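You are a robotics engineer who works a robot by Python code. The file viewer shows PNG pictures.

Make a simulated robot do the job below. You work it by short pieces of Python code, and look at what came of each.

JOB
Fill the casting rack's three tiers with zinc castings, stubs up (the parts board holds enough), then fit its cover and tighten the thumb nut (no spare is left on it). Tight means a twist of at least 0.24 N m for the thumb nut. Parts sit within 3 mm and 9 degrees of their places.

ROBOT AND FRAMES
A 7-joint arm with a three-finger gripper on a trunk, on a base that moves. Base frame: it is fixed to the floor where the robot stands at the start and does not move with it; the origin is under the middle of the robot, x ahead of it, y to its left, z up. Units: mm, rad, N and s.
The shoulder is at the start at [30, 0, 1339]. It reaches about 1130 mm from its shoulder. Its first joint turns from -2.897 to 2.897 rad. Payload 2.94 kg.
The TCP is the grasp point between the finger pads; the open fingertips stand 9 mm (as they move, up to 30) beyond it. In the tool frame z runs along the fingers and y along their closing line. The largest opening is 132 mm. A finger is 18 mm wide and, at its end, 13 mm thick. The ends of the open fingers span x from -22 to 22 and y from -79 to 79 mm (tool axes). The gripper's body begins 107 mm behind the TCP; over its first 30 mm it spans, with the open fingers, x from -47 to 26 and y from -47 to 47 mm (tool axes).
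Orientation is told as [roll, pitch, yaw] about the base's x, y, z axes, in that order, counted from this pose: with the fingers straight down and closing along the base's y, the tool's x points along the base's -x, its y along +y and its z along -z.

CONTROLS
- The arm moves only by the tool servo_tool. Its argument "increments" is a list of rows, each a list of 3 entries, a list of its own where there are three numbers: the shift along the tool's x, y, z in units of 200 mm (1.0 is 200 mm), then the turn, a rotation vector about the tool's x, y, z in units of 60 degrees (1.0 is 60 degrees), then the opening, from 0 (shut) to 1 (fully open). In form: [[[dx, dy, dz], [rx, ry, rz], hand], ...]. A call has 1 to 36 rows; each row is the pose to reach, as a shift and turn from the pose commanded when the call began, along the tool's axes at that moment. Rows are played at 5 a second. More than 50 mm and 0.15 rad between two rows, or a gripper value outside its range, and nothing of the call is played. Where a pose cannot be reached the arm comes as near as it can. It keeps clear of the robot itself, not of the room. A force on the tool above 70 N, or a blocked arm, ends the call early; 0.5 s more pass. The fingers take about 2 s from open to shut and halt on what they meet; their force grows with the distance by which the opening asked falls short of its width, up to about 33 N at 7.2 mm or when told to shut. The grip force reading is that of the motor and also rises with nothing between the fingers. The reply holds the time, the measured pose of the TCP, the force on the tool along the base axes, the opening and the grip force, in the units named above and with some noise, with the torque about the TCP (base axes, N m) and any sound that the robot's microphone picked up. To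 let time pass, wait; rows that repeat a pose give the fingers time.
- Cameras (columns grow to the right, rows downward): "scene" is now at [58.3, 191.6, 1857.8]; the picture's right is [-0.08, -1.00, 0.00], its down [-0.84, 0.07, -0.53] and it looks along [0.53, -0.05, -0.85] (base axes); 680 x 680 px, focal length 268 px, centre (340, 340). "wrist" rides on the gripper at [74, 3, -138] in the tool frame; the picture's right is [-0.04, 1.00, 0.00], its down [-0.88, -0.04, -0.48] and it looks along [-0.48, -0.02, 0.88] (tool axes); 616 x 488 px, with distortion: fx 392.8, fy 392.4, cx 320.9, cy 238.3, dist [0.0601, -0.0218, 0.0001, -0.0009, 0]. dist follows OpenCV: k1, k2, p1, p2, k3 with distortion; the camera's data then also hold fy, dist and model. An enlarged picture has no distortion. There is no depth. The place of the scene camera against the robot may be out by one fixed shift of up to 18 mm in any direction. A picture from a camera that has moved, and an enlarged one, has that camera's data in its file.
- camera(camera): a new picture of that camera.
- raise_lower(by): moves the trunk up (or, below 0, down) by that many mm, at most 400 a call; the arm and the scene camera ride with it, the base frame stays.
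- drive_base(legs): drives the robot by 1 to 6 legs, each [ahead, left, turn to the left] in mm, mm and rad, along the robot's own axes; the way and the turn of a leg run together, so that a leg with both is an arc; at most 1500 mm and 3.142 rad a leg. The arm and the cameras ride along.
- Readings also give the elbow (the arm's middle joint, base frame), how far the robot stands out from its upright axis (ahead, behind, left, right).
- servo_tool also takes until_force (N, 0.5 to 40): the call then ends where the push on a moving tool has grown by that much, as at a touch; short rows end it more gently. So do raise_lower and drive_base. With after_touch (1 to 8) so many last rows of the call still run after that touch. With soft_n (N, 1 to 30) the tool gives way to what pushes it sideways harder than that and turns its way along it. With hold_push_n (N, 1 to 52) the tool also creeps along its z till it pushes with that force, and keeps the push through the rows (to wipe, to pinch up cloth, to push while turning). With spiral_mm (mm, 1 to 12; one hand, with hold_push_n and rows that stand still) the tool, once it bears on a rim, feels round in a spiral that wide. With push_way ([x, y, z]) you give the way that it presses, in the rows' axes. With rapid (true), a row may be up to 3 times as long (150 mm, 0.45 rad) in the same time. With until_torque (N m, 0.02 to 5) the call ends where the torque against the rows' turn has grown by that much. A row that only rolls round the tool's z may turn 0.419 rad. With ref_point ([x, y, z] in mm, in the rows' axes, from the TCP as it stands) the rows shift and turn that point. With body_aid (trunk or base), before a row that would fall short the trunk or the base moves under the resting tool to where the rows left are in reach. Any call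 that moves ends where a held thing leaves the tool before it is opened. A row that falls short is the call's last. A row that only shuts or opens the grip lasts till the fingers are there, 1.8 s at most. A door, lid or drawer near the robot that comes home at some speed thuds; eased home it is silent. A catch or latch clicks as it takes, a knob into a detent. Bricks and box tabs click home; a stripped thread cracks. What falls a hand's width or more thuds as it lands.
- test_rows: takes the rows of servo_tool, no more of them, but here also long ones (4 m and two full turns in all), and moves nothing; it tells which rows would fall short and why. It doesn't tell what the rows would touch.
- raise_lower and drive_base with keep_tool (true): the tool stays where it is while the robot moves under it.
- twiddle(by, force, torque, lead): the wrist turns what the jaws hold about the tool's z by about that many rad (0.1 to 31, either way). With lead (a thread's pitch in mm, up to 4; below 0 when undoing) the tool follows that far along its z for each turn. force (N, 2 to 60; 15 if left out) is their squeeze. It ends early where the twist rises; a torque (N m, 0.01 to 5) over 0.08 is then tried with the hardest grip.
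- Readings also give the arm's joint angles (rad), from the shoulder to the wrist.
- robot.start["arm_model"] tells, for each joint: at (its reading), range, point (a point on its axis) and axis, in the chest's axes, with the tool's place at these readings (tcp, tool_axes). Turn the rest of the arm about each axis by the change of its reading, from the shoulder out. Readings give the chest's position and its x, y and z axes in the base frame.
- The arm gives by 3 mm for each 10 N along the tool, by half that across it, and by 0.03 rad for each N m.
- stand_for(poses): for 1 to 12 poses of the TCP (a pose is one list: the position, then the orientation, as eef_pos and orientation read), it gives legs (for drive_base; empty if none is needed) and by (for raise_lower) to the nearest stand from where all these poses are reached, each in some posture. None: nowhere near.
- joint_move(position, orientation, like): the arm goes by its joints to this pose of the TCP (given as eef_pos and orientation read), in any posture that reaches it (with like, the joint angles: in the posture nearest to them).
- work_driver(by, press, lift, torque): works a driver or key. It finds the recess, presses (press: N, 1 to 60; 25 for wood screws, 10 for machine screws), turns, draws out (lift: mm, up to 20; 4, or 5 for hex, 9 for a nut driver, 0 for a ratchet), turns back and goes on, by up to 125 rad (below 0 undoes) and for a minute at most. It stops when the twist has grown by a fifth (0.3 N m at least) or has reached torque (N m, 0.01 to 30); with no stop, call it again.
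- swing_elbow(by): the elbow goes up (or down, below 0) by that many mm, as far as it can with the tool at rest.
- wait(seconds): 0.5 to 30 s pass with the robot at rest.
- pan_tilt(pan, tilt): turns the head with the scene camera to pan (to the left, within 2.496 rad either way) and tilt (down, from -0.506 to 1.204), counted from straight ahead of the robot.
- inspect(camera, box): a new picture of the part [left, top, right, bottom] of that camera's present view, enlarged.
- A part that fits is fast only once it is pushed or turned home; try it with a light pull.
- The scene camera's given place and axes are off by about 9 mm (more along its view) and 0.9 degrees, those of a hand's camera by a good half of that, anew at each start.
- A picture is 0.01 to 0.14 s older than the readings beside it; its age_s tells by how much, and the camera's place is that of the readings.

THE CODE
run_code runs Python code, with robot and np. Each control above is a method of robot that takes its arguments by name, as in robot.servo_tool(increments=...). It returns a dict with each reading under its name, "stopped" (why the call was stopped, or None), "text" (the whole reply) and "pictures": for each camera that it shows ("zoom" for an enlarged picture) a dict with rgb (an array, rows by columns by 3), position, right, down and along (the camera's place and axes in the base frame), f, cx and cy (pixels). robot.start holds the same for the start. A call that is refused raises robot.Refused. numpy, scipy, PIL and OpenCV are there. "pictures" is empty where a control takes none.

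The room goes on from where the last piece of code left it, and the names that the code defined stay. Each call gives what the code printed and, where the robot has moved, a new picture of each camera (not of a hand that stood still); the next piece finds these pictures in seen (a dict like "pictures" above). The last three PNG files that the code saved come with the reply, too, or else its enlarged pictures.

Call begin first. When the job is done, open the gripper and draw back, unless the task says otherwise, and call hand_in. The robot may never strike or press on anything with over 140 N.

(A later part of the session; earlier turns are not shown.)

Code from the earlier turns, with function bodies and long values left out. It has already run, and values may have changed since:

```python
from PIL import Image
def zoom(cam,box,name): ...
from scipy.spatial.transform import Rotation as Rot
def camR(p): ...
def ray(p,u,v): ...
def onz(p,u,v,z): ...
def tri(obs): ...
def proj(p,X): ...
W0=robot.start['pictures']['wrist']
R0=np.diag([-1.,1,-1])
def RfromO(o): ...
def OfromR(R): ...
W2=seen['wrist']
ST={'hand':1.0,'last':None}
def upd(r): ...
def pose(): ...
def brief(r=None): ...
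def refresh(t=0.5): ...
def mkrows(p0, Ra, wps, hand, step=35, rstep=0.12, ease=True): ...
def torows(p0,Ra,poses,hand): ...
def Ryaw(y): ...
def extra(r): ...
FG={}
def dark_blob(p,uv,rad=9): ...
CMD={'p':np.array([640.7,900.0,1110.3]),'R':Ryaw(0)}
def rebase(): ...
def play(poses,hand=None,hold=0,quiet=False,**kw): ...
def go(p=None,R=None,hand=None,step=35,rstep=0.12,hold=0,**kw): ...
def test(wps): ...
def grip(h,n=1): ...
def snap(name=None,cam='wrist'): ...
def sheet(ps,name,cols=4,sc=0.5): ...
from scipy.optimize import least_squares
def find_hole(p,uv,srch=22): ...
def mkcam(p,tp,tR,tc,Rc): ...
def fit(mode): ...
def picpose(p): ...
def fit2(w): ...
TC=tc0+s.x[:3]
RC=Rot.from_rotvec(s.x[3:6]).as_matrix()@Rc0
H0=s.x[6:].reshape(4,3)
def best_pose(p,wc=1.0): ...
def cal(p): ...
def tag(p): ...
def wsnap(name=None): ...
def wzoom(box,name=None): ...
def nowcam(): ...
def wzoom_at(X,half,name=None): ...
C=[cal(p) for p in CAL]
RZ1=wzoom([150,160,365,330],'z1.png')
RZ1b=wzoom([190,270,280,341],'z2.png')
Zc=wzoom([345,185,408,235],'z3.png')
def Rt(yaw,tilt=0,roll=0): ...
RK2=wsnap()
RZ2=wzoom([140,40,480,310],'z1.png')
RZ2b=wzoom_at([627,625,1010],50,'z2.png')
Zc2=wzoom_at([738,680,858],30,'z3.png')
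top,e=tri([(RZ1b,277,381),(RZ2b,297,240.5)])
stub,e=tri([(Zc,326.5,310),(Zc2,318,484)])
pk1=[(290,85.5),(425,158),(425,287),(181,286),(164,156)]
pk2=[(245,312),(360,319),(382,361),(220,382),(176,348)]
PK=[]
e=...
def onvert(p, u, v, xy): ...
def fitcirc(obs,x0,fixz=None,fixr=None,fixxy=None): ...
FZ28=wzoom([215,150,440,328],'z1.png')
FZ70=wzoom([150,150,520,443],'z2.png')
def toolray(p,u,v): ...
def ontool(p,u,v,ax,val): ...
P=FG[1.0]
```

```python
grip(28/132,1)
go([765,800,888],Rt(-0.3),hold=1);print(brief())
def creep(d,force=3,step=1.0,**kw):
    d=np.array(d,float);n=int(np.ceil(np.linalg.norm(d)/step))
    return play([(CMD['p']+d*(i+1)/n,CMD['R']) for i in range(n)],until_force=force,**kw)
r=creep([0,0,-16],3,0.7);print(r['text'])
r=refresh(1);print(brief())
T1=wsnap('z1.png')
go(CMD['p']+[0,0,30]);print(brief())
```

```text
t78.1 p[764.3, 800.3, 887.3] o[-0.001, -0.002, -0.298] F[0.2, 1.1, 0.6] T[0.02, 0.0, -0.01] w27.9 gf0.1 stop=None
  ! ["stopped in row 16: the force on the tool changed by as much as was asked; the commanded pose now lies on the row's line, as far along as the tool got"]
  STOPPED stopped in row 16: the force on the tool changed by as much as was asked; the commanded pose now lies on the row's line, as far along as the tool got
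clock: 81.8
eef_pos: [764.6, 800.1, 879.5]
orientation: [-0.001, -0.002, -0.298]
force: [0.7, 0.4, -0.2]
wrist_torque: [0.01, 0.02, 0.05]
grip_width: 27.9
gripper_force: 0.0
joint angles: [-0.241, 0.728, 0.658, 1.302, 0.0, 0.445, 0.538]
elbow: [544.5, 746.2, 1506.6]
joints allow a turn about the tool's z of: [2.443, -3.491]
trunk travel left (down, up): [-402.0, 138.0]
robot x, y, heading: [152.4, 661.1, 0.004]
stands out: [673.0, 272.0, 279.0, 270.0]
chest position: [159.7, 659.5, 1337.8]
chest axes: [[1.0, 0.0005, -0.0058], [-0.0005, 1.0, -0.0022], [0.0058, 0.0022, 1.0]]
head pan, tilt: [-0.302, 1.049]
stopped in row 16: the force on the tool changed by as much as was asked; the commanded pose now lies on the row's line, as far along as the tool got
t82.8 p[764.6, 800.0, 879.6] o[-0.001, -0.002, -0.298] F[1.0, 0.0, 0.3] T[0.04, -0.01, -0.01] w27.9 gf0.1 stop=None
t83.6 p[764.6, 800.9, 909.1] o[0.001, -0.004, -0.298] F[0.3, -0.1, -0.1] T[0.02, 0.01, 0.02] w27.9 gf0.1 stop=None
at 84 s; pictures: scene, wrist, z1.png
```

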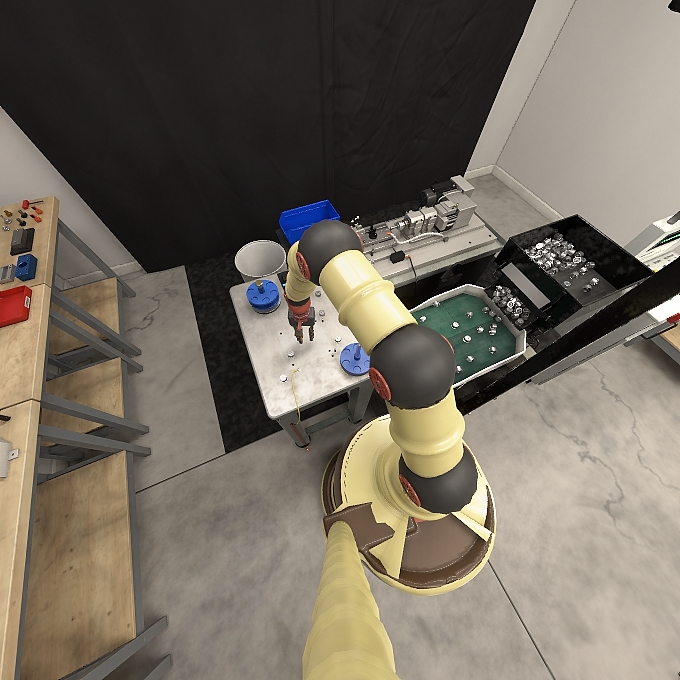

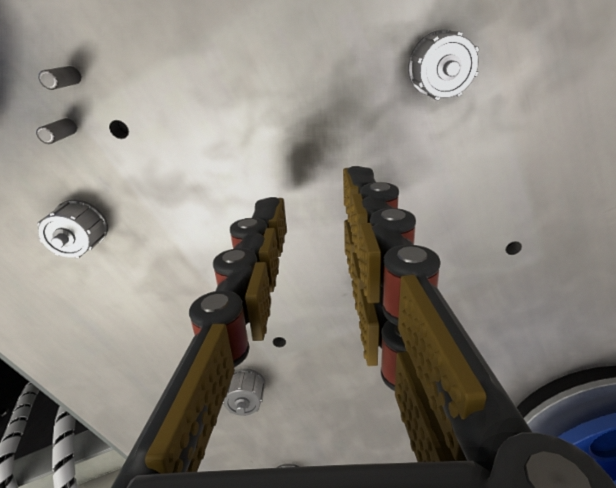

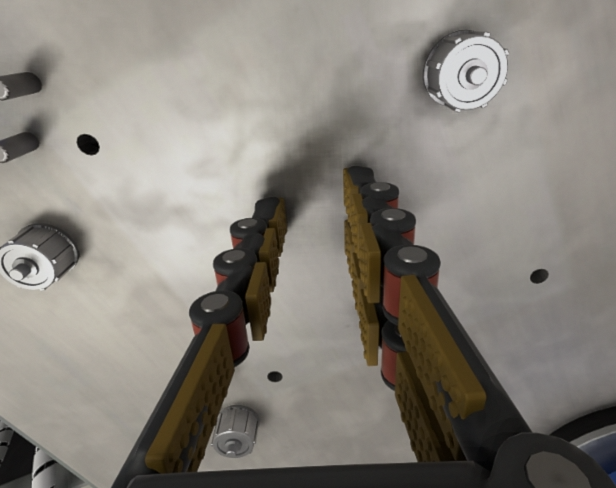

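```python
def play(poses,hand=None,hold=0,quiet=False,k=0.2,**kw):
    if hand is not None: ST['hand']=hand
    poses=list(poses)+[poses[-1]]*hold
    while poses:
        chunk=poses[:36];poses=poses[36:]
        p0=CMD['p'].copy();Rs=CMD['R'].copy()
        r=upd(robot.servo_tool(increments=torows(CMD['p'],CMD['R'],chunk,ST['hand']),**kw))
        ex=[e for e in extra(r) if not e.startswith('mean force') and e!=r['stopped']]
        if ex and not quiet: print('  !',ex)
        CMD['p'],CMD['R']=np.array(chunk[-1][0],float),chunk[-1][1]
        pm,Rm=pose()
        if r['stopped']:
            if not quiet: print('  STOPPED',r['stopped'][:90])
            d=CMD['p']-p0
            same=Rot.from_matrix(Rs.T@CMD['R']).magnitude()<0.01
            if same and np.linalg.norm(d)>0.5 and "row's line" in r['stopped']:
                d/=np.linalg.norm(d);q=p0+d*((pm-p0)@d)
                if np.linalg.norm(q-pm)<2: CMD['p']=q
                else: CMD['p']=pm
            else: rebase()
            break
        dp=pm-CMD['p'];dr=Rot.from_matrix(Rm@CMD['R'].T).as_rotvec()
        if np.linalg.norm(dp)>4 or np.linalg.norm(dr)>0.03:
            print('  OFF',dp,dr*1000)
        elif not poses and k and np.linalg.norm(r['force'])<3.0:
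            CMD['p']=CMD['p']+k*dp;CMD['R']=Rot.from_rotvec(dr*k*0.7).as_matrix()@CMD['R']
    return r
def picc(p):
    a,Ra=picpose(p);return mkcam(p,a,Ra,TC,RC)
for nm,(u,v) in dict(box1=(298,137),leg1=(351,183),leg2=(467,163),thing=(464,151)).items(): print(nm,onz(picc(W0),u,v,0))
for nm,(u,v) in dict(box1=(78,98),leg1=(147,148),leg2=(263,130),thing=(254,112)).items(): print(nm,onz(picc(W2),u,v,0))
# camera post edges from the side view
for u,v in [(174,280),(202,285),(153,470),(188,470)]:
    o,d=ray(RK2,u,v);print(o,d,np.degrees(np.arctan2(d[1],d[0])))
go([700,820,1100],Rt(0))
r=upd(robot.drive_base(legs=[[70,45,0]]));print(brief(),r['robot x, y, heading'],extra(r))
go_=CMD['p'].copy();rebase()
r=upd(robot.raise_lower(by=-130,keep_tool=True));print(r['text']);rebase()
```

```text
box1 [397.72 423.7    0.  ]
leg1 [558.62 590.18   0.  ]
leg2 [509.46 968.76   0.  ]
thing [469.09 953.76   0.  ]
box1 [408.54 439.91   0.  ]
leg1 [562.65 600.14   0.  ]
leg2 [521.13 970.61   0.  ]
thing [466.28 949.63   0.  ]
[ 658.34  940.28 1008.57] [-0.39 -0.88 -0.27] -113.5895490070499
[ 658.34  940.28 1008.57] [-0.33 -0.91 -0.26] -109.82240135775761
[ 658.34  940.28 1008.57] [-0.4  -0.91  0.12] -113.58094524048765
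[ 658.34  940.28 1008.57] [-0.33 -0.93  0.12] -109.69855864896412
t86.9 p[767.9, 862.1, 1102.6] o[0.006, -0.003, -0.004] F[-0.4, 0.2, 0.5] T[0.0, 0.0, 0.03] w27.9 gf0.0 stop=None [222.3, 700.8, -0.002] []
clock: 89.6
eef_pos: [770.3, 865.1, 1101.2]
orientation: [0.004, -0.002, -0.004]
force: [-0.4, 0.3, -0.2]
wrist_torque: [0.0, -0.02, -0.08]
grip_width: 27.9
gripper_force: 0.0
joint angles: [-0.3, 0.089, 0.536, 1.599, 0.005, 0.911, 0.3]
elbow: [430.3, 756.4, 1591.9]
trunk travel left (down, up): [-272.0, 268.0]
robot x, y, heading: [222.1, 700.7, -0.002]
stands out: [609.0, 284.0, 278.0, 270.0]
chest position: [226.3, 703.3, 1210.5]
chest axes: [[1.0, 0.0004, -0.004], [-0.0004, 1.0, -0.002], [0.004, 0.002, 1.0]]
head pan, tilt: [-0.302, 1.049]
at 90 s; pictures: scene, wrist
```

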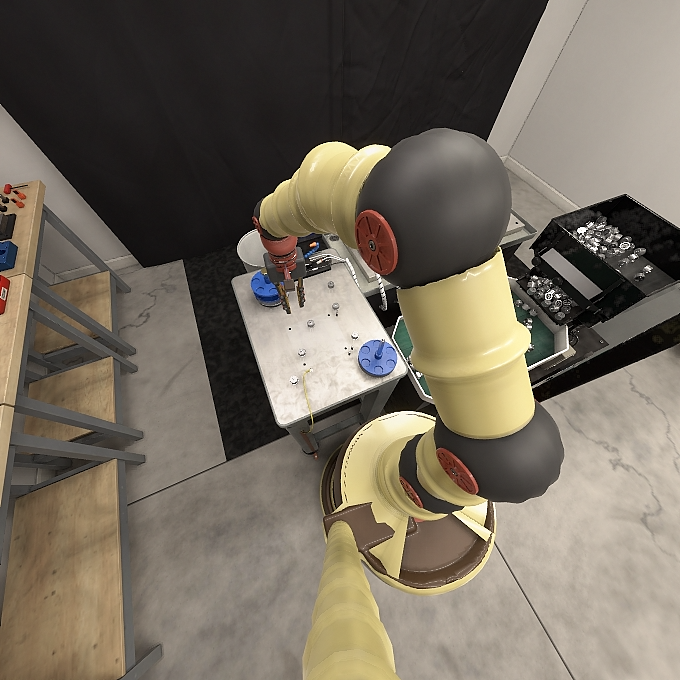

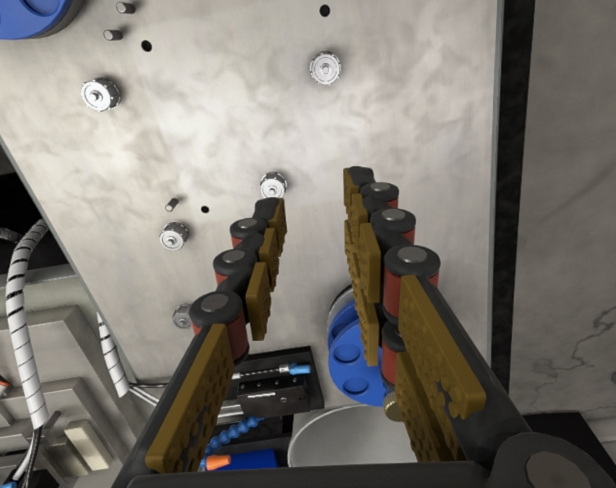

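```python
def holecheck(p):
    for j,uv in enumerate(proj(p,H0)):
        f=find_hole(p,uv,8)
        if f is not None: print('  hole',j,onz(p,*f,H0[j][2])-H0[j])
grip(1.0)
holecheck(wsnap())
print(test([([930,905,1110],Rt(0.25,0)),([1040,925,1080],Rt(0.25,0)),([1040,925,900],Rt(0.25,0))]))
go([950,905,1110],Rt(0.25,-0.1),hold=1);print(brief())
SK1=wsnap();holecheck(SK1)
SZ1=wzoom_at([1040,925,960],110,'z1.png')
go([880,880,1050],Rt(0.25,0.4))
go([890,885,950],Rt(0.25,0.75),hold=1);print(brief())
SK2=wsnap()
SZ2=wzoom_at([1040,925,930],150,'z2.png')
SZ2b=wzoom_at([1040,925,975],60,'z3.png')
```

```text
hole 0 [ 0.74 -0.06  0.  ]
  hole 1 [0.49 0.21 0.  ]
  hole 2 [ 0.62 -0.12  0.  ]
  hole 3 [ 0.51 -0.1   0.  ]
every row is in reach
t93.7 p[949.9, 903.0, 1108.1] o[-0.002, 0.1, 0.246] F[0.5, -0.7, -0.3] T[0.04, -0.01, -0.03] w132.1 gf0.1 stop=None
  hole 2 [0.35 0.17 0.  ]
t97.7 p[890.3, 883.0, 950.8] o[0.003, -0.745, 0.253] F[0.1, -1.0, -0.1] T[0.02, 0.05, -0.01] w132.1 gf0.1 stop=None
at 98 s; pictures: scene, wrist, z1.png, z2.png, z3.png
```

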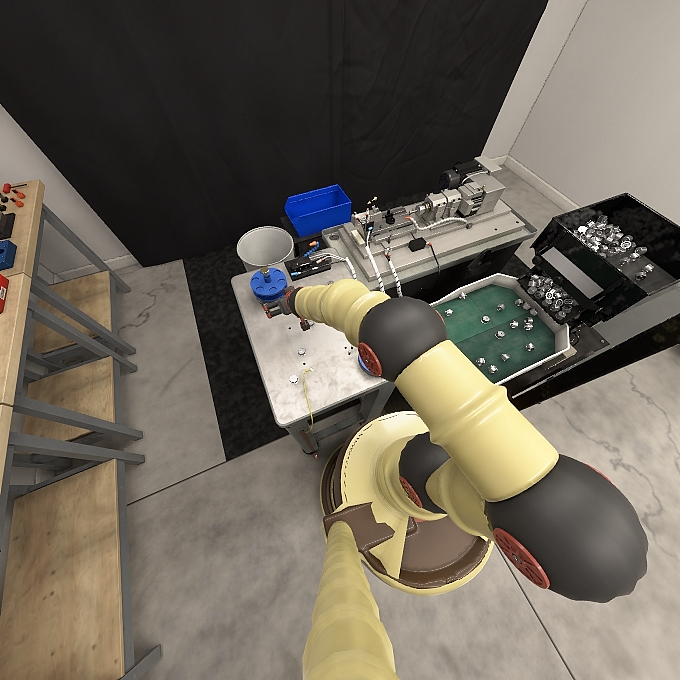

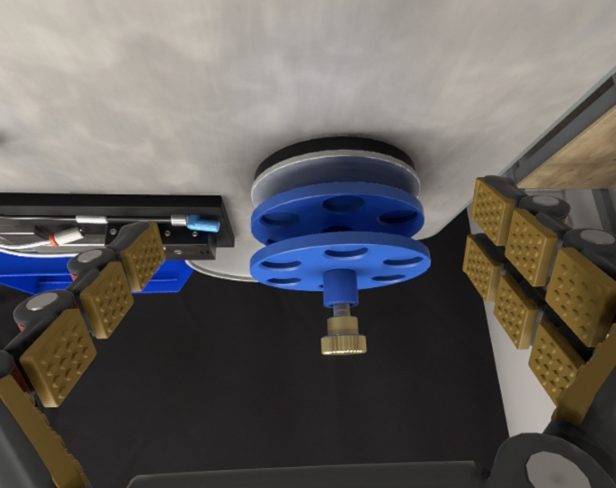

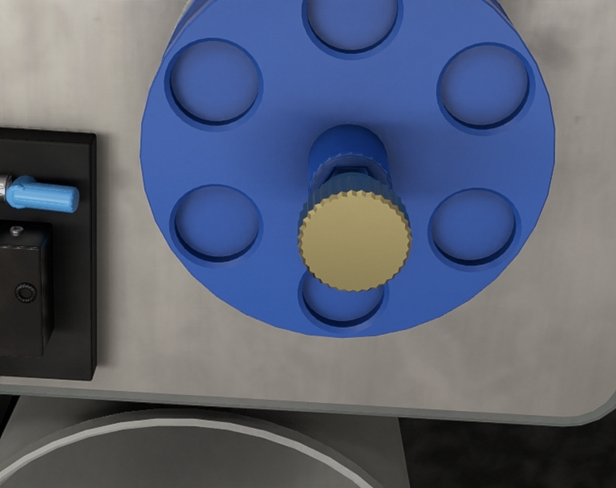

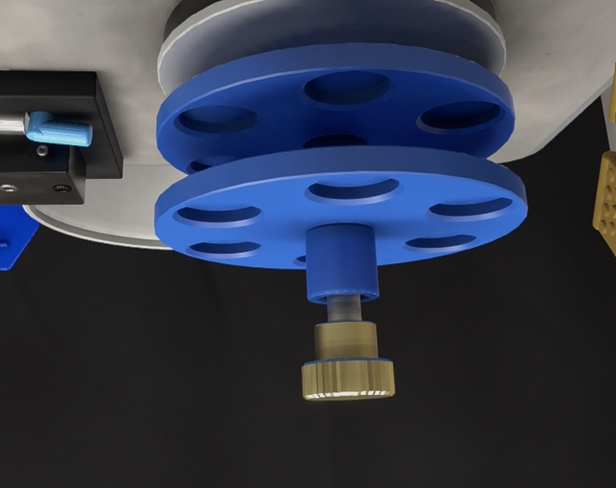

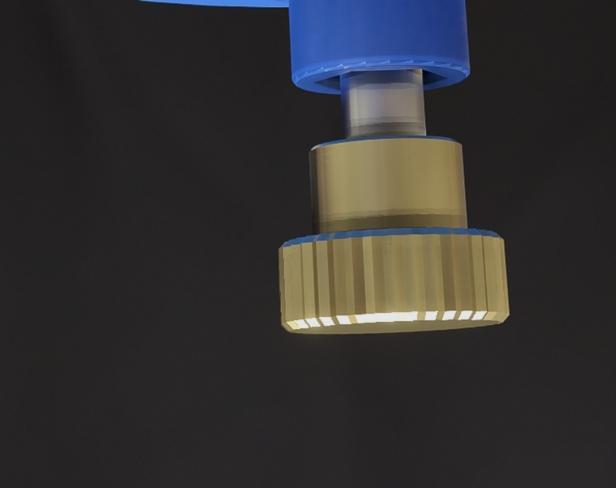

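```python
nt,e=tri([(SZ1,355,241),(SZ2b,396,325)]);print('nut top',nt,e)
for nm,(u,v) in dict(headL=(279,285),headR=(508,275),headbotL=(280,245),headbotR=(503,236),colL=(310,147),colR=(464,141),postL=(344,110),postR=(425,105),hubL=(292,80),hubR=(470,72)).items(): print(nm,onvert(SZ2b,u,v,nt))
for nm,(u,v) in dict(hubbotL=(305,232),hubbotR=(374,231),tierL=(155,225),tierR=(527,208),tierLb=(155,205),t2L=(157,128),t2R=(515,118),covL=(158,68),covR=(506,50)).items(): print(nm,onvert(SZ2,u,v,nt))
for a,b in [((214,84),(217,214)),((486,87),(471,208)),((475,228),(441,242)),((216,225),(225,248))]: print(tri([(SZ1,*a),(SZ2,*b)]))
for nm,(u,v,p) in dict(t_top=(350,172,SZ2),t_bot=(350,146,SZ2),t2_top=(350,62,SZ2),t2_bot=(350,43,SZ2),cov_top=(338,156,SK2),cov_bot=(338,151,SK2),base_bot=(338,137,SK2)).items():
    o,d=ray(p,u,v);D=np.linalg.norm(nt[:2]-o[:2])-66.5;print(nm,o+d*D/np.linalg.norm(d[:2]))
SZ2c=wzoom([240,120,440,278],'z1.png')
```

```text
nut top [1021.07  932.45  987.49] [0.21, 0.21]
headL [1025.73  916.89  981.38]
headR [1016.55  947.57  981.49]
headbotL [1025.62  917.24  975.93]
headbotR [1016.63  947.3   976.17]
colL [1024.22  921.91  962.49]
colR [1017.92  942.99  962.73]
postL [1022.75  926.83  957.47]
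postR [1019.41  938.    957.35]
hubL [1024.84  919.84  952.78]
hubR [1017.47  944.49  952.95]
hubbotL [1024.79  920.02  928.33]
hubbotR [1017.51  944.36  929.39]
tierL [1040.87  866.23  922.47]
tierR [1001.32  998.51  923.89]
tierLb [1040.92  866.09  914.66]
t2L [1040.85  866.3   883.36]
t2R [1001.27  998.66  888.21]
covL [1040.86  866.26  857.47]
covR [1001.23  998.81  859.34]
(array([1005.03,  885.39,  927.68]), [0.67, 0.67])
(array([988.85, 970.45, 928.15]), [0.32, 0.32])
(array([1037.87,  979.73,  928.06]), [0.34, 0.34])
(array([1053.79,  894.71,  927.84]), [0.27, 0.27])
t_top [956.21 917.11 927.91]
t_bot [956.06 917.58 919.85]
t2_top [955.55 919.17 892.55]
t2_bot [955.43 919.54 886.1 ]
cov_top [956.38 916.59 867.02]
cov_bot [956.32 916.79 863.3 ]
base_bot [956.14 917.35 852.71]
at 98 s; pictures: z1.png
```

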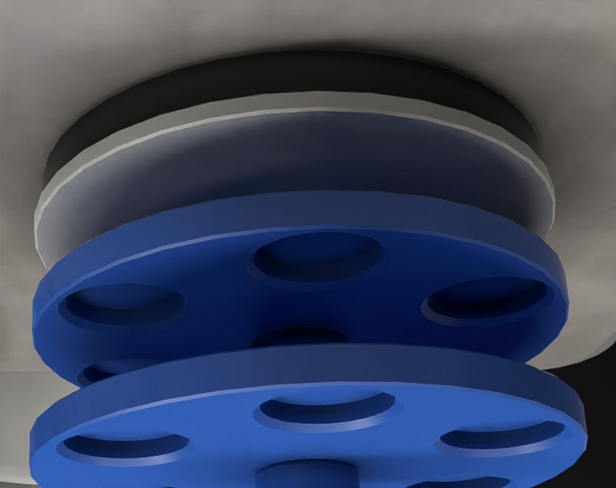

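```python
from scipy.ndimage import map_coordinates, gaussian_filter
from scipy.optimize import minimize
from PIL import ImageDraw
TZ=848.5
def grads(p,sig=1.2,color=False):
    key=('g',sig)
    if key not in p:
        g=np.sqrt(p['rgb'].astype(float).mean(2)+5)*16
        p[key]=(gaussian_filter(g,sig,order=(0,1)),gaussian_filter(g,sig,order=(1,0)))
    return p[key]
def circ(c,r,ax=(0,0,1),n=48,a0=0,a1=2*np.pi):
    ax=np.array(ax,float);ax/=np.linalg.norm(ax)
    e1=np.cross([0,1,0],ax) if abs(ax[2])>0.9 else np.array([0,0,1.])-ax*ax[2]
    e1/=np.linalg.norm(e1);e2=np.cross(ax,e1)
    t=np.linspace(a0,a1,n,endpoint=False)
    P=np.array(c,float)+r*(np.outer(np.cos(t),e1)+np.outer(np.sin(t),e2))
    T=-np.outer(np.sin(t),e1)+np.outer(np.cos(t),e2)
    return P,T
def escore(p,P,T,sig=1.2,sat=6.):
    gx,gy=grads(p,sig);uv=proj(p,P);t=proj(p,P+0.1*T)-uv;t/=np.linalg.norm(t,axis=1)[:,None]+1e-9
    a=map_coordinates(gx,[uv[:,1],uv[:,0]],order=1);b=map_coordinates(gy,[uv[:,1],uv[:,0]],order=1)
    gn=np.abs(-a*t[:,1]+b*t[:,0]);gt=np.abs(a*t[:,0]+b*t[:,1])
    return np.mean(np.tanh(np.clip(gn-gt,0,None)*sig/sat))
def cat(cs): return np.concatenate([c[0] for c in cs]),np.concatenate([c[1] for c in cs])
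def m_upright(b,ax=(0,0,1)):
    b=np.array(b,float);ax=np.array(ax,float)
    return cat([circ(b+ax*18.2,12.1,ax,48),circ(b+ax*25.1,2.6,ax,24),circ(b+ax*18.2,9.4,ax,36)])
def search(p,model,rng,step,sig0=2.5,sig1=1.2,sat=6.):
    # model(x)->P,T ; rng, step per param
    import itertools
    axs=[np.arange(-r,r+1e-6,s) if r>0 else [0.] for r,s in zip(rng,step)]
    sc=[(escore(p,*model(np.array(x)),sig0,sat),x) for x in itertools.product(*axs)]
    sc.sort(key=lambda a:-a[0]);best=None
    for s0,x in sc[:4]:
        x=np.array(x,float)
        o=minimize(lambda x:-escore(p,*model(x),sig1,sat),x,method='Nelder-Mead',options=dict(initial_simplex=np.vstack([x,x+np.diag(step)*0.5]),xatol=0.01,fatol=1e-4))
        if best is None or o.fun<best.fun: best=o
    return best.x,-best.fun
def overlay(p,Ps,col=(255,0,0),im=None):
    im=Image.fromarray(p['rgb']) if im is None else im;d=ImageDraw.Draw(im)
    for u,v in proj(p,Ps): d.ellipse([u-1,v-1,u+1,v+1],fill=col)
    return im
def fit_upright(p,b,rng=5):
    b=np.array(b,float);pxmm=p['f']/np.linalg.norm(b-p['position'])
    x,s=search(p,lambda x:m_upright(b+[x[0],x[1],0]),[rng,rng],[0.5,0.5],sig0=max(1.2,0.35*pxmm),sig1=max(0.8,0.15*pxmm))
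    b=b+[x[0],x[1],0];return b,s,np.array(overlay(p,m_upright(b)[0]))
b,s,im=fit_upright(Zc,[738,672,TZ]);print(b,s)
go([860,870,1060],Rt(0.2,0.3));go([760,830,1080],Rt(0,-0.15),hold=1);print(brief(),ST['last']['joint angles'])
V=wsnap();holecheck(V)
```

```text
[738.7  670.95 848.5 ] 0.834186157466028
t102.5 p[760.0, 828.6, 1080.8] o[0.005, 0.148, 0.007] F[0.0, 0.0, -0.4] T[0.01, 0.0, 0.0] w131.6 gf0.1 stop=None [-0.225, 0.527, -0.197, 1.981, 0.044, 0.97, 0.192]
  hole 0 [-0.79  0.66  0.  ]
  hole 1 [-0.83  0.96  0.  ]
  hole 2 [-0.89  0.65  0.  ]
  hole 3 [-1.11  0.81  0.  ]
at 103 s; pictures: scene, wrist
```

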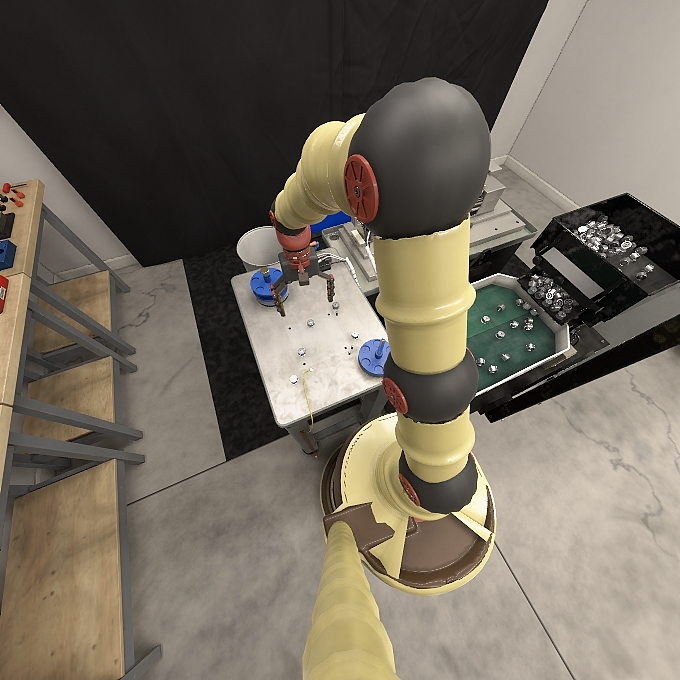

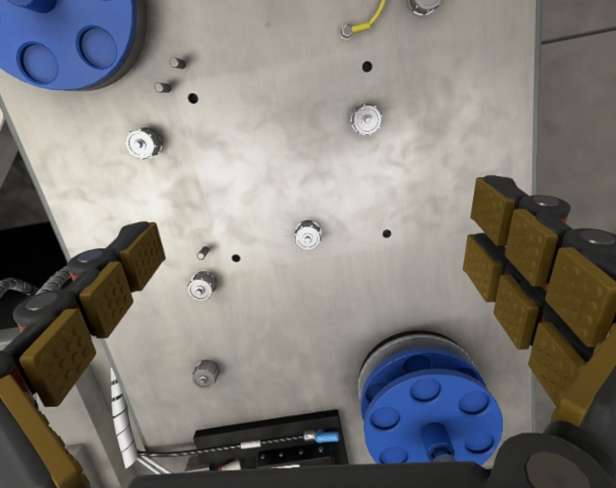

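```python
TCAST=[onz(V,u,v,TZ+25)*[1,1,0]+[0,0,TZ] for u,v in [(141,146),(366,118),(308,239),(200,291),(202,379)]]
TCAST.append(onz(C[1],(657-370)/.6,16/.6,TZ+25)*[1,1,0]+[0,0,TZ])
for t in TCAST: print(t)
for (u,v),(u2,v2) in [((174,63),(352,167)),((158,87),(378,178))]: print('pin',tri([(V,u,v),(RK2,u2,v2)]))
print('pin3',onz(V,201,256,TZ+20))
ims=[]
for i,t in enumerate(TCAST[:5]):
    z=wzoom_at(t+[0,0,15],35);b,s,im=fit_upright(z,t);TCAST[i]=b;print(b,s);ims.append(im)
sheet(ims,'z1.png',3,0.5)
RACK=np.array([625.1,625.4,879.5]);
print(np.degrees([np.arctan2(*(X-RACK)[1::-1]) for X in PK]),[np.linalg.norm((X-RACK)[:2]) for X in PK])
for th,ps in [(101.7,-48.3),(41.7,-108.3),(-18.3,-48.3),(-78.3,-108.3),(-138.3,71.7),(161.7,11.7)]:
    q=RACK+50.2*np.array([np.cos(np.radians(th)),np.sin(np.radians(th)),0]);R=Rt(np.radians(ps))
    print(th,test([([q[0],q[1],1070],R),([q[0],q[1],912],R)]))
```

```text
[739.46 676.54 848.5 ]
[723.11 874.67 848.5 ]
[832.74 818.34 848.5 ]
[883.46 707.   848.5 ]
[989.69 694.75 848.5 ]
[629.14 921.89 848.5 ]
pin (array([673.1 , 714.85, 868.37]), [0.89, 0.89])
pin (array([691.31, 698.25, 868.47]), [0.66, 0.66])
pin3 [847.65 711.6  868.5 ]
[738.61 673.14 848.5 ] 0.7896347343831253
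[725.25 876.71 848.5 ] 0.9526370073169889
[834.39 817.78 848.5 ] 0.9146995904772319
[885.68 704.64 848.5 ] 0.6781500192174826
[995.39 693.62 848.5 ] 0.42743897384228613
[ 101.65   41.76  -18.02 -137.65  161.67] [np.float64(50.51018013062012), np.float64(49.8797893503274), np.float64(49.579536199305316), np.float64(50.10187264355182), np.float64(50.02043900816539)]
101.7 every row is in reach
41.7 every row is in reach
-18.3 every row is in reach
-78.3 every row is in reach
-138.3 every row is in reach
161.7 every row is in reach
at 103 s; pictures: scene, wrist, z1.png
```

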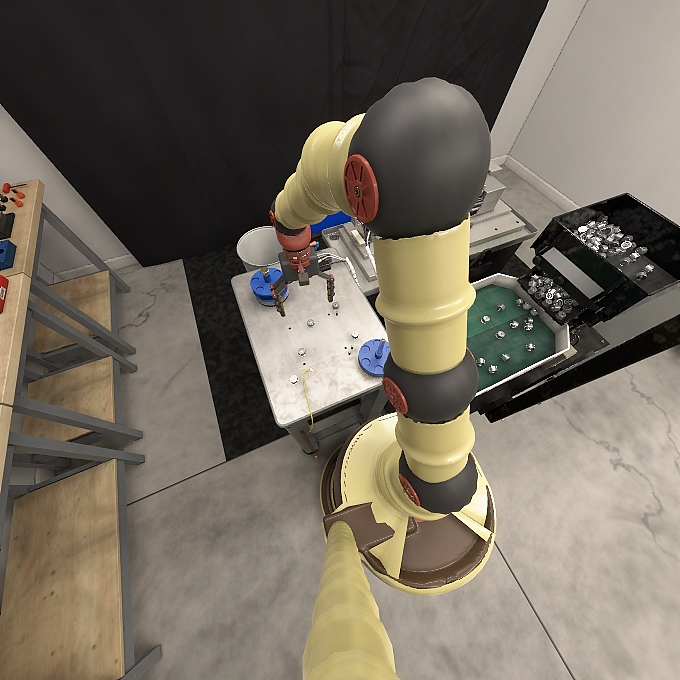

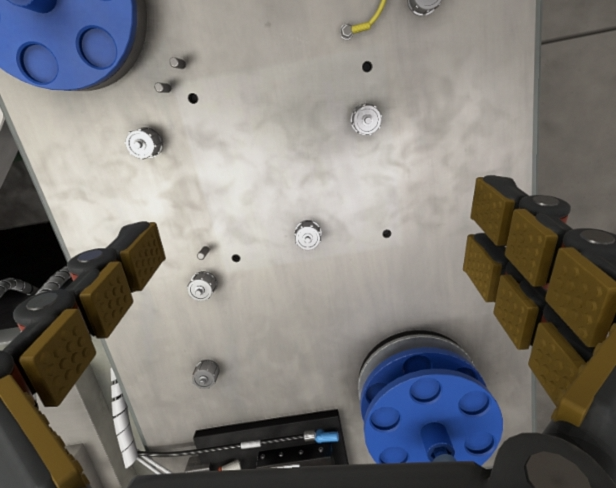

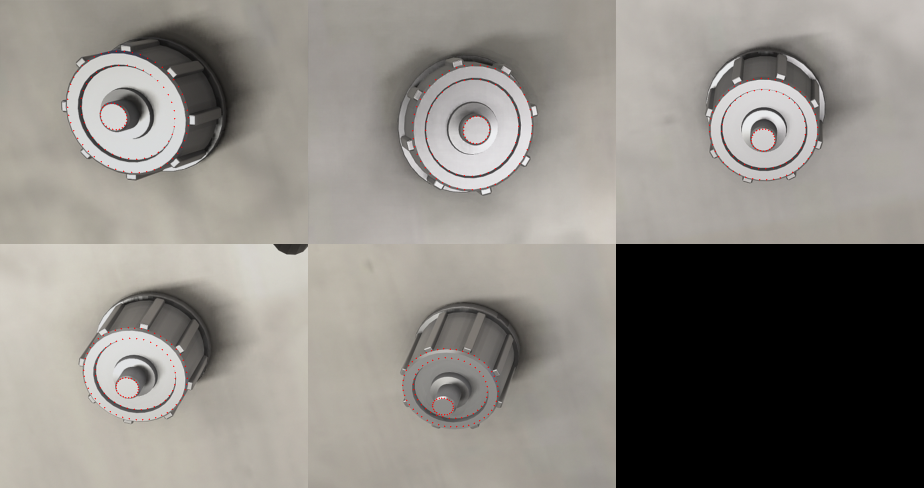

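```python
def W(mm): return mm/132.
def d2r(a): return np.radians(a)
t=TCAST[1];R=Rt(d2r(-48.3))
go([t[0],t[1],1000],R,hand=W(44));go([t[0],t[1],TZ+37+35],hold=1);print(brief())
z=wzoom_at(t+[0,0,15],55);b,s,im=fit_upright(z,t);print(b,s);Image.fromarray(im).save('z1.png')
def mfree(x): 
    return cat([circ(b+[x[0],x[1],x[2]],x[3],n=48),circ(b+[x[0],x[1],x[4]],x[5],n=24),circ(b+[x[0],x[1],x[2]],x[6],n=36)])
o=minimize(lambda x:-escore(z,*mfree(x),1.5),[0,0,18.2,12.1,25.1,2.6,9.4],method='Nelder-Mead',options=dict(initial_simplex=np.array([0,0,18.2,12.1,25.1,2.6,9.4])+np.vstack([np.zeros(7),np.eye(7)*0.3])));print(o.x,o.fun)
```

```text
t106.3 p[726.5, 876.9, 922.1] o[-0.01, 0.005, -0.84] F[-0.3, 0.7, 0.0] T[0.0, 0.01, 0.01] w44.5 gf0.0 stop=None
[726.02 876.15 848.5 ] 0.9435194656349837
[-0.03 -0.04 18.29 11.98 25.1   2.64  9.81] -0.9754520303383322
at 106 s; pictures: scene, wrist, z1.png
```

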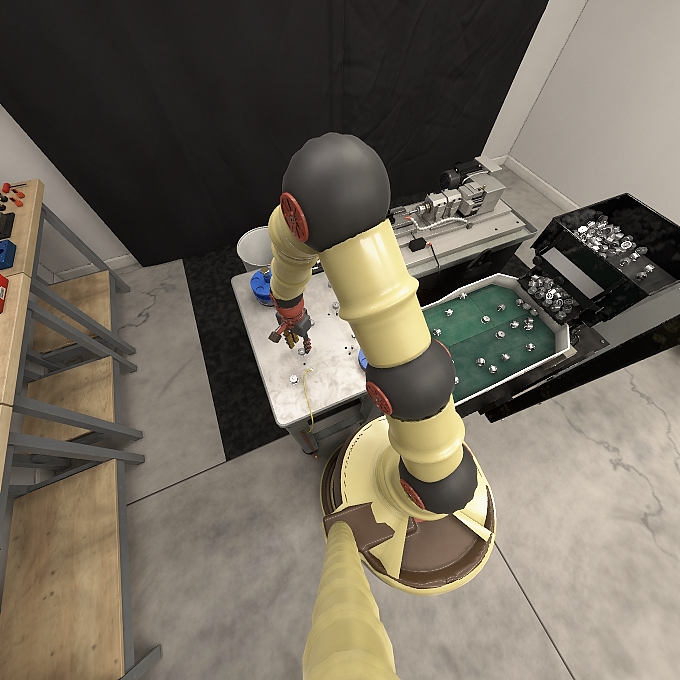

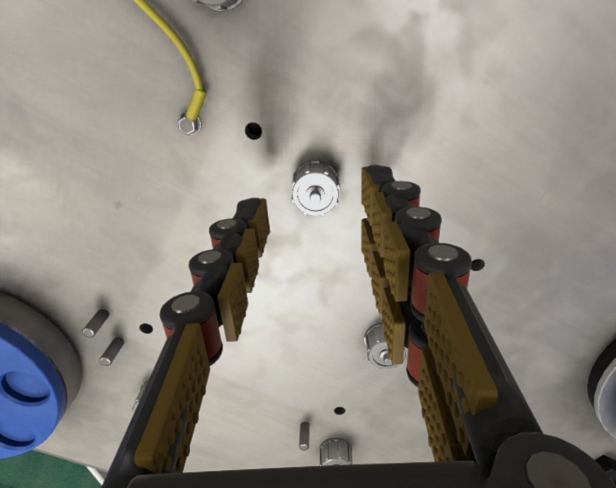

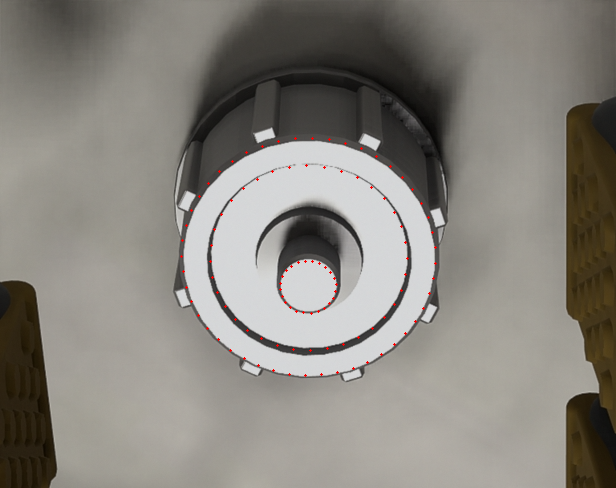

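```python
def m_upright(b,ax=(0,0,1)):
    b=np.array(b,float);ax=np.array(ax,float)
    return cat([circ(b+ax*18.3,12.0,ax,48),circ(b+ax*25.1,2.64,ax,24),circ(b+ax*18.3,9.8,ax,36)])
r=go([b[0],b[1],TZ+37],step=12,until_force=6);print(brief())
r=grip(W(22),2);print(brief())
G0=wzoom([250,140,380,243])
r=go(CMD['p']+[0,0,50],step=15,hold=1);print(brief())
def inhand(name=None,z0=37):
    z=wzoom([255,145,375,240]);q=mkcam(z,np.zeros(3),R0,TC,RC)   # tool as pose yaw 0 at origin
    b,s,im=fit_upright(q,[0,0,-z0],4)
    if name: Image.fromarray(im).save(name)
    return R0.T@b,s,im,q
off,s,im,q=inhand('z1.png');print('in hand (tool frame)',off,s)
q0=mkcam(G0,np.zeros(3),R0,TC,RC);b0,s0,im0=fit_upright(q0,[0,0,-37],4);print(R0.T@b0,s0);Image.fromarray(im0).save('z2.png')
```

```text
t108.3 p[726.4, 875.1, 885.0] o[-0.008, 0.005, -0.84] F[-0.1, 0.5, 0.0] T[0.0, 0.02, -0.02] w44.5 gf0.1 stop=None
t109.9 p[726.9, 875.2, 885.5] o[-0.003, 0.01, -0.841] F[0.6, -0.2, -0.5] T[-0.04, 0.02, -0.02] w27.1 gf18.4 stop=None
t111.5 p[725.9, 875.5, 935.2] o[-0.002, 0.006, -0.838] F[-0.5, -0.3, 0.0] T[-0.03, 0.01, 0.01] w27.1 gf19.0 stop=None
in hand (tool frame) [ 0.76 -0.23 37.  ] 0.8284824191455752
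[ 0.75 -0.24 37.  ] 0.87383727674705
at 112 s; pictures: scene, wrist, z1.png, z2.png
```

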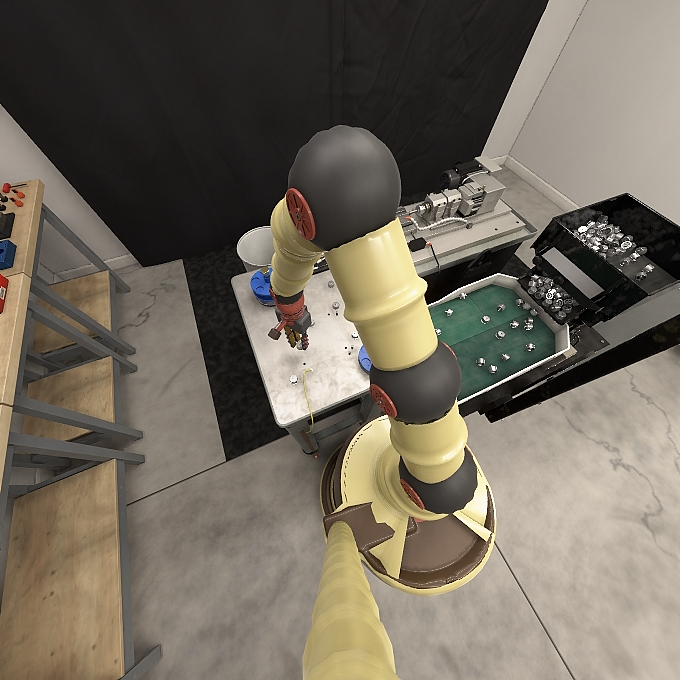

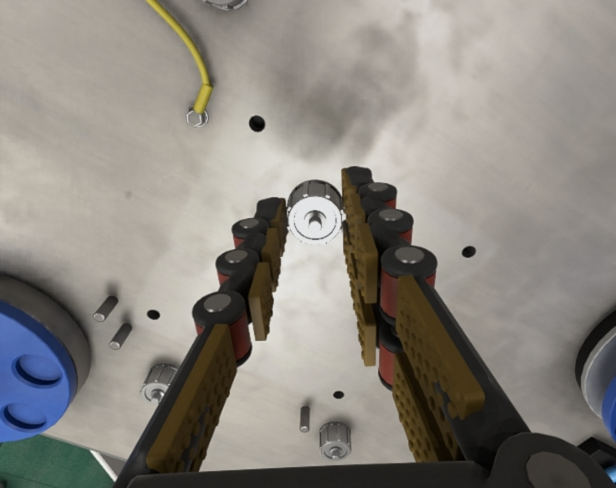

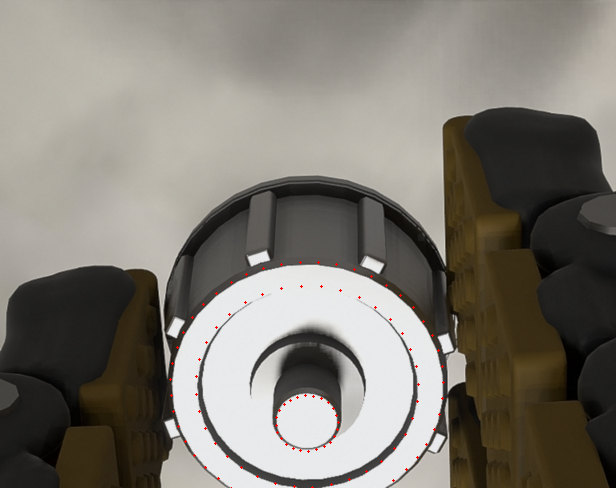

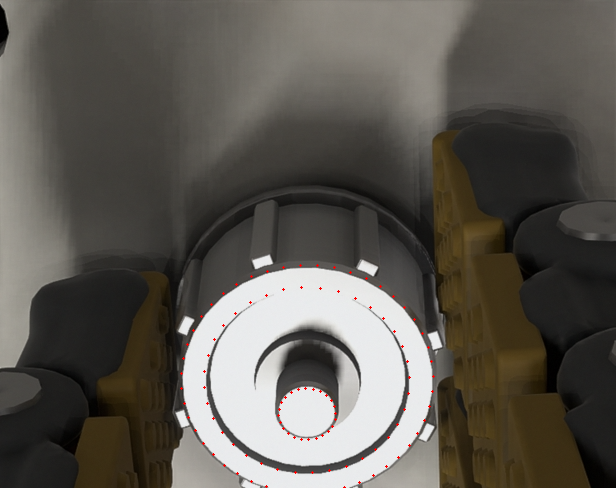

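```python
def pocket(th,c=None):
    c=RACK if c is None else c
    return c+50.0*np.array([np.cos(d2r(th)),np.sin(d2r(th)),0])
def m_pocket(c): return cat([circ(c,15.8,n=60),circ(np.array(c)+[0,0,-1.3],14.4,n=40)])
q=pocket(101.7)
go([CMD['p'][0],CMD['p'][1],1070]);go([q[0],q[1],1070]);go([q[0],q[1],RACK[2]+37+55],step=25,hold=1,until_force=8);print(brief())
z=wzoom_at(q,70);
def pfree(x): return cat([circ(q+[x[0],x[1],0],x[2],n=60),circ(q+[x[0],x[1],x[3]],x[4],n=60)])
x,s=search(z,lambda x:m_pocket(q+[x[0],x[1],0]),[3,3],[.5,.5],2.0,1.2,sat=3);print(x,s)
x0=np.array([x[0],x[1],15.8,-1.3,14.4])
o=minimize(lambda x:-escore(z,*pfree(x),1.2,3),x0,method='Nelder-Mead',options=dict(initial_simplex=x0+np.vstack([np.zeros(5),np.eye(5)*0.3])));print(o.x,o.fun)
overlay(z,pfree(o.x)[0]).save('z1.png');Image.fromarray(z['rgb']).save('z2.png');PZ=z
```

```text
t119.8 p[614.8, 672.9, 972.0] o[-0.007, 0.005, -0.839] F[0.4, -0.4, -0.6] T[-0.02, 0.03, 0.03] w27.1 gf19.0 stop=None
[-0.19 -0.04] 0.6140598310668608
[-0.38  0.14 15.71 -1.12 14.18] -0.6810028172937854
at 120 s; pictures: scene, wrist, z1.png, z2.png
```

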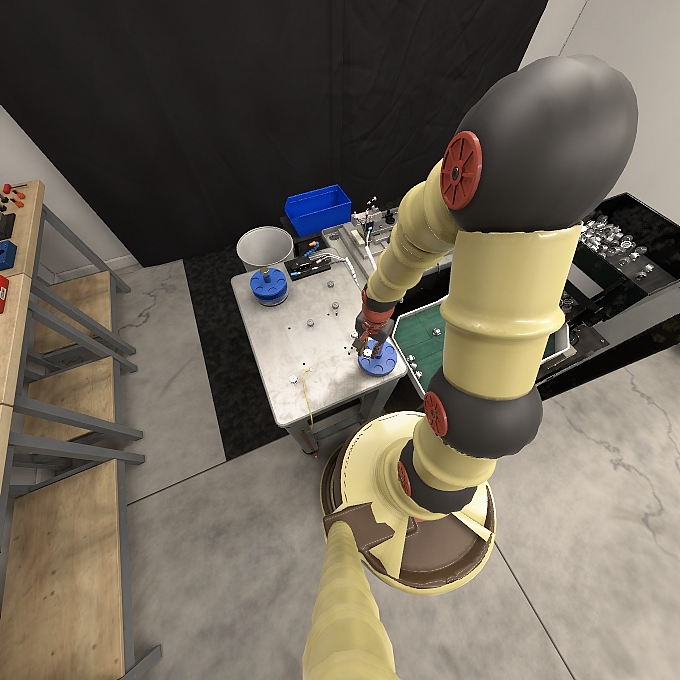

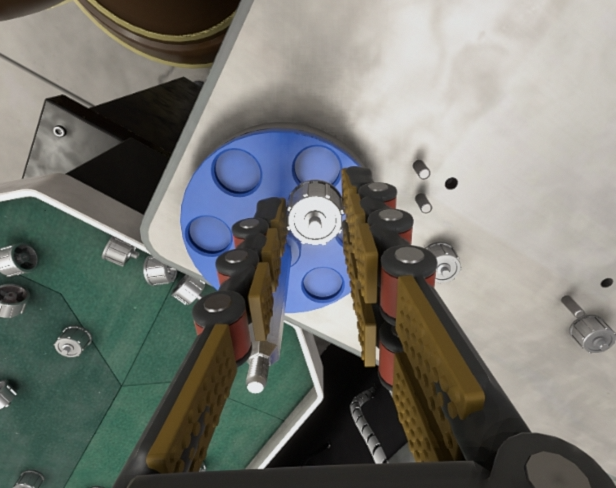

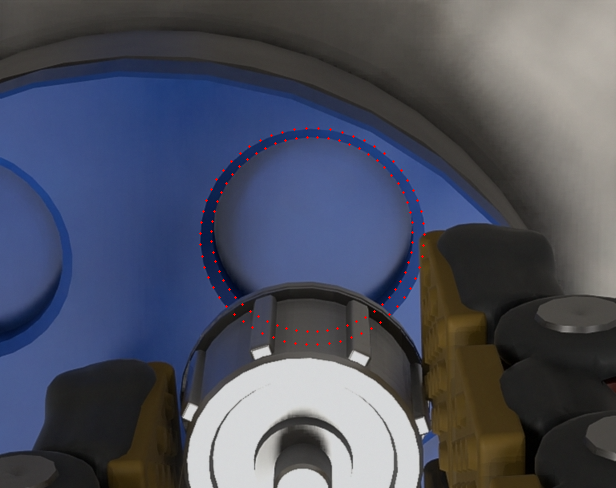

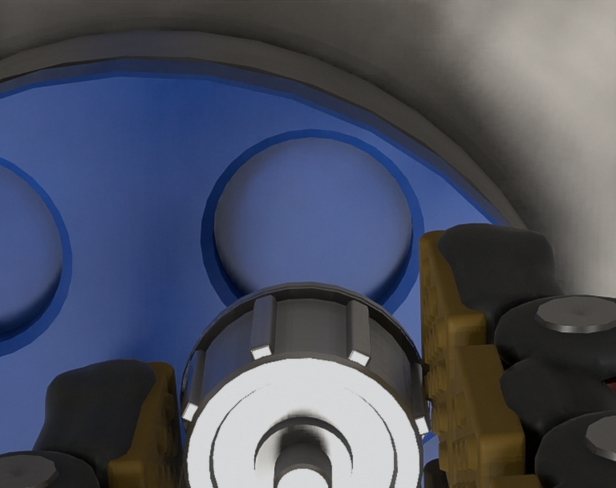

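```python
def m_pocket(c): return cat([circ(c,15.75,n=60),circ(np.array(c)+[0,0,-1.2],14.25,n=60)])
qq=q+[o.x[0],o.x[1],0]
def aim(target,off,z):
    # commanded xy so that the point 'off' (tool frame) lands on target, from picture z
    cur=z['bp']+z['bR']@off
    return z['cp']+(np.array(target)-cur)
a=aim(qq+[0,0,4],off,z);print(a,CMD['p'])
r=go(a,step=12,until_force=5,hold=1,k=0);print(brief())
r=creep([0,0,-11],4,0.7,k=0);print(brief())
wzoom([235,140,395,267],'z1.png');
```

```text
[615.63 674.67 920.12] [614.93 674.07 971.6 ]
t123.1 p[616.9, 674.3, 919.5] o[-0.007, 0.005, -0.838] F[-0.5, -0.6, -0.6] T[0.0, -0.03, 0.03] w27.1 gf19.2 stop=None
  STOPPED stopped in row 16: the force on the tool changed by as much as was asked; the commanded po
t126.7 p[616.2, 674.1, 911.0] o[-0.009, 0.005, -0.838] F[-0.6, -3.2, 1.2] T[-0.11, -0.02, 0.0] w27.1 gf18.8 stop=stopped in row 16: the force on the tool changed by as much as was asked; the commanded pose now lies on the row's line, as far along as the tool got
at 127 s; pictures: scene, wrist, z1.png
```

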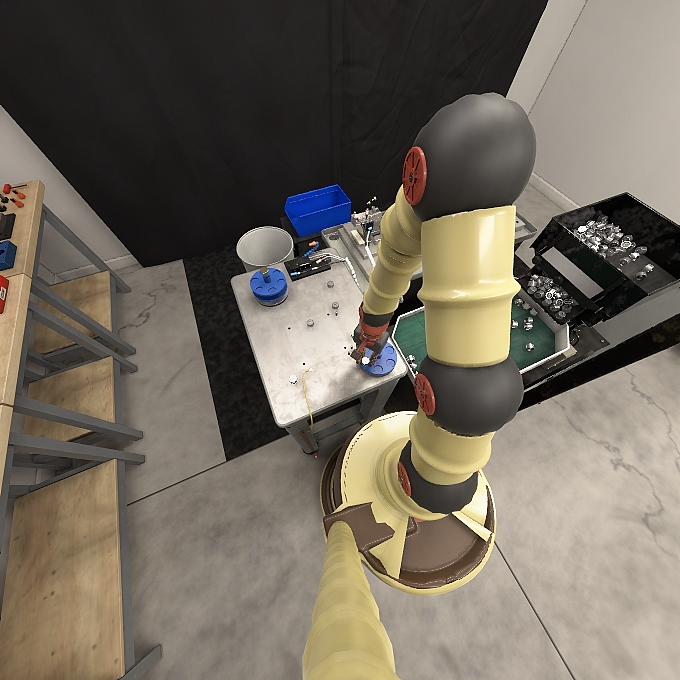

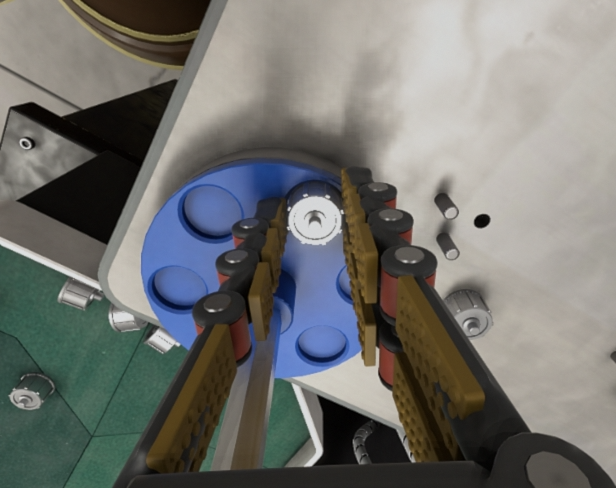

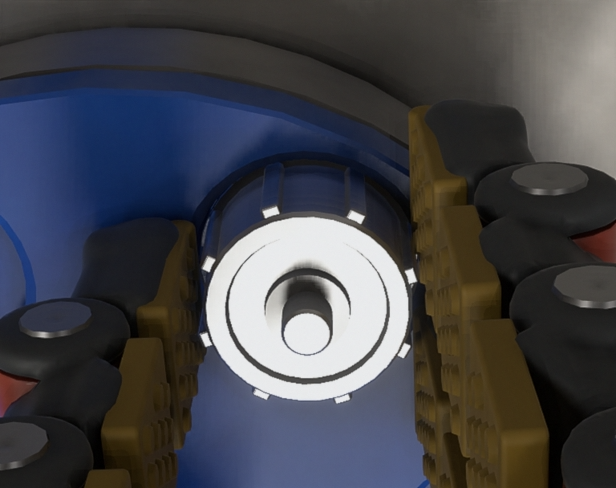

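```python
r=grip(W(35),2);print(brief())
r=go(CMD['p']+[0,0,50],step=15,hold=1);print(brief())
z=wzoom_at(q+[0,0,8],60);b,s,im=fit_upright(z,q-[0,0,5]);print(b-q,s);Image.fromarray(im).save('z1.png')
```

```text
t127.7 p[615.4, 675.8, 911.2] o[-0.001, 0.002, -0.844] F[-1.0, 0.4, 0.3] T[-0.03, -0.02, -0.01] w35.3 gf0.0 stop=None
t129.3 p[616.5, 674.5, 961.5] o[-0.001, 0.002, -0.844] F[-1.2, -0.1, -0.5] T[0.0, -0.01, -0.01] w35.3 gf0.1 stop=None
[-0.19  0.12 -5.  ] 0.9780619988024566
at 129 s; pictures: scene, wrist, z1.png
```

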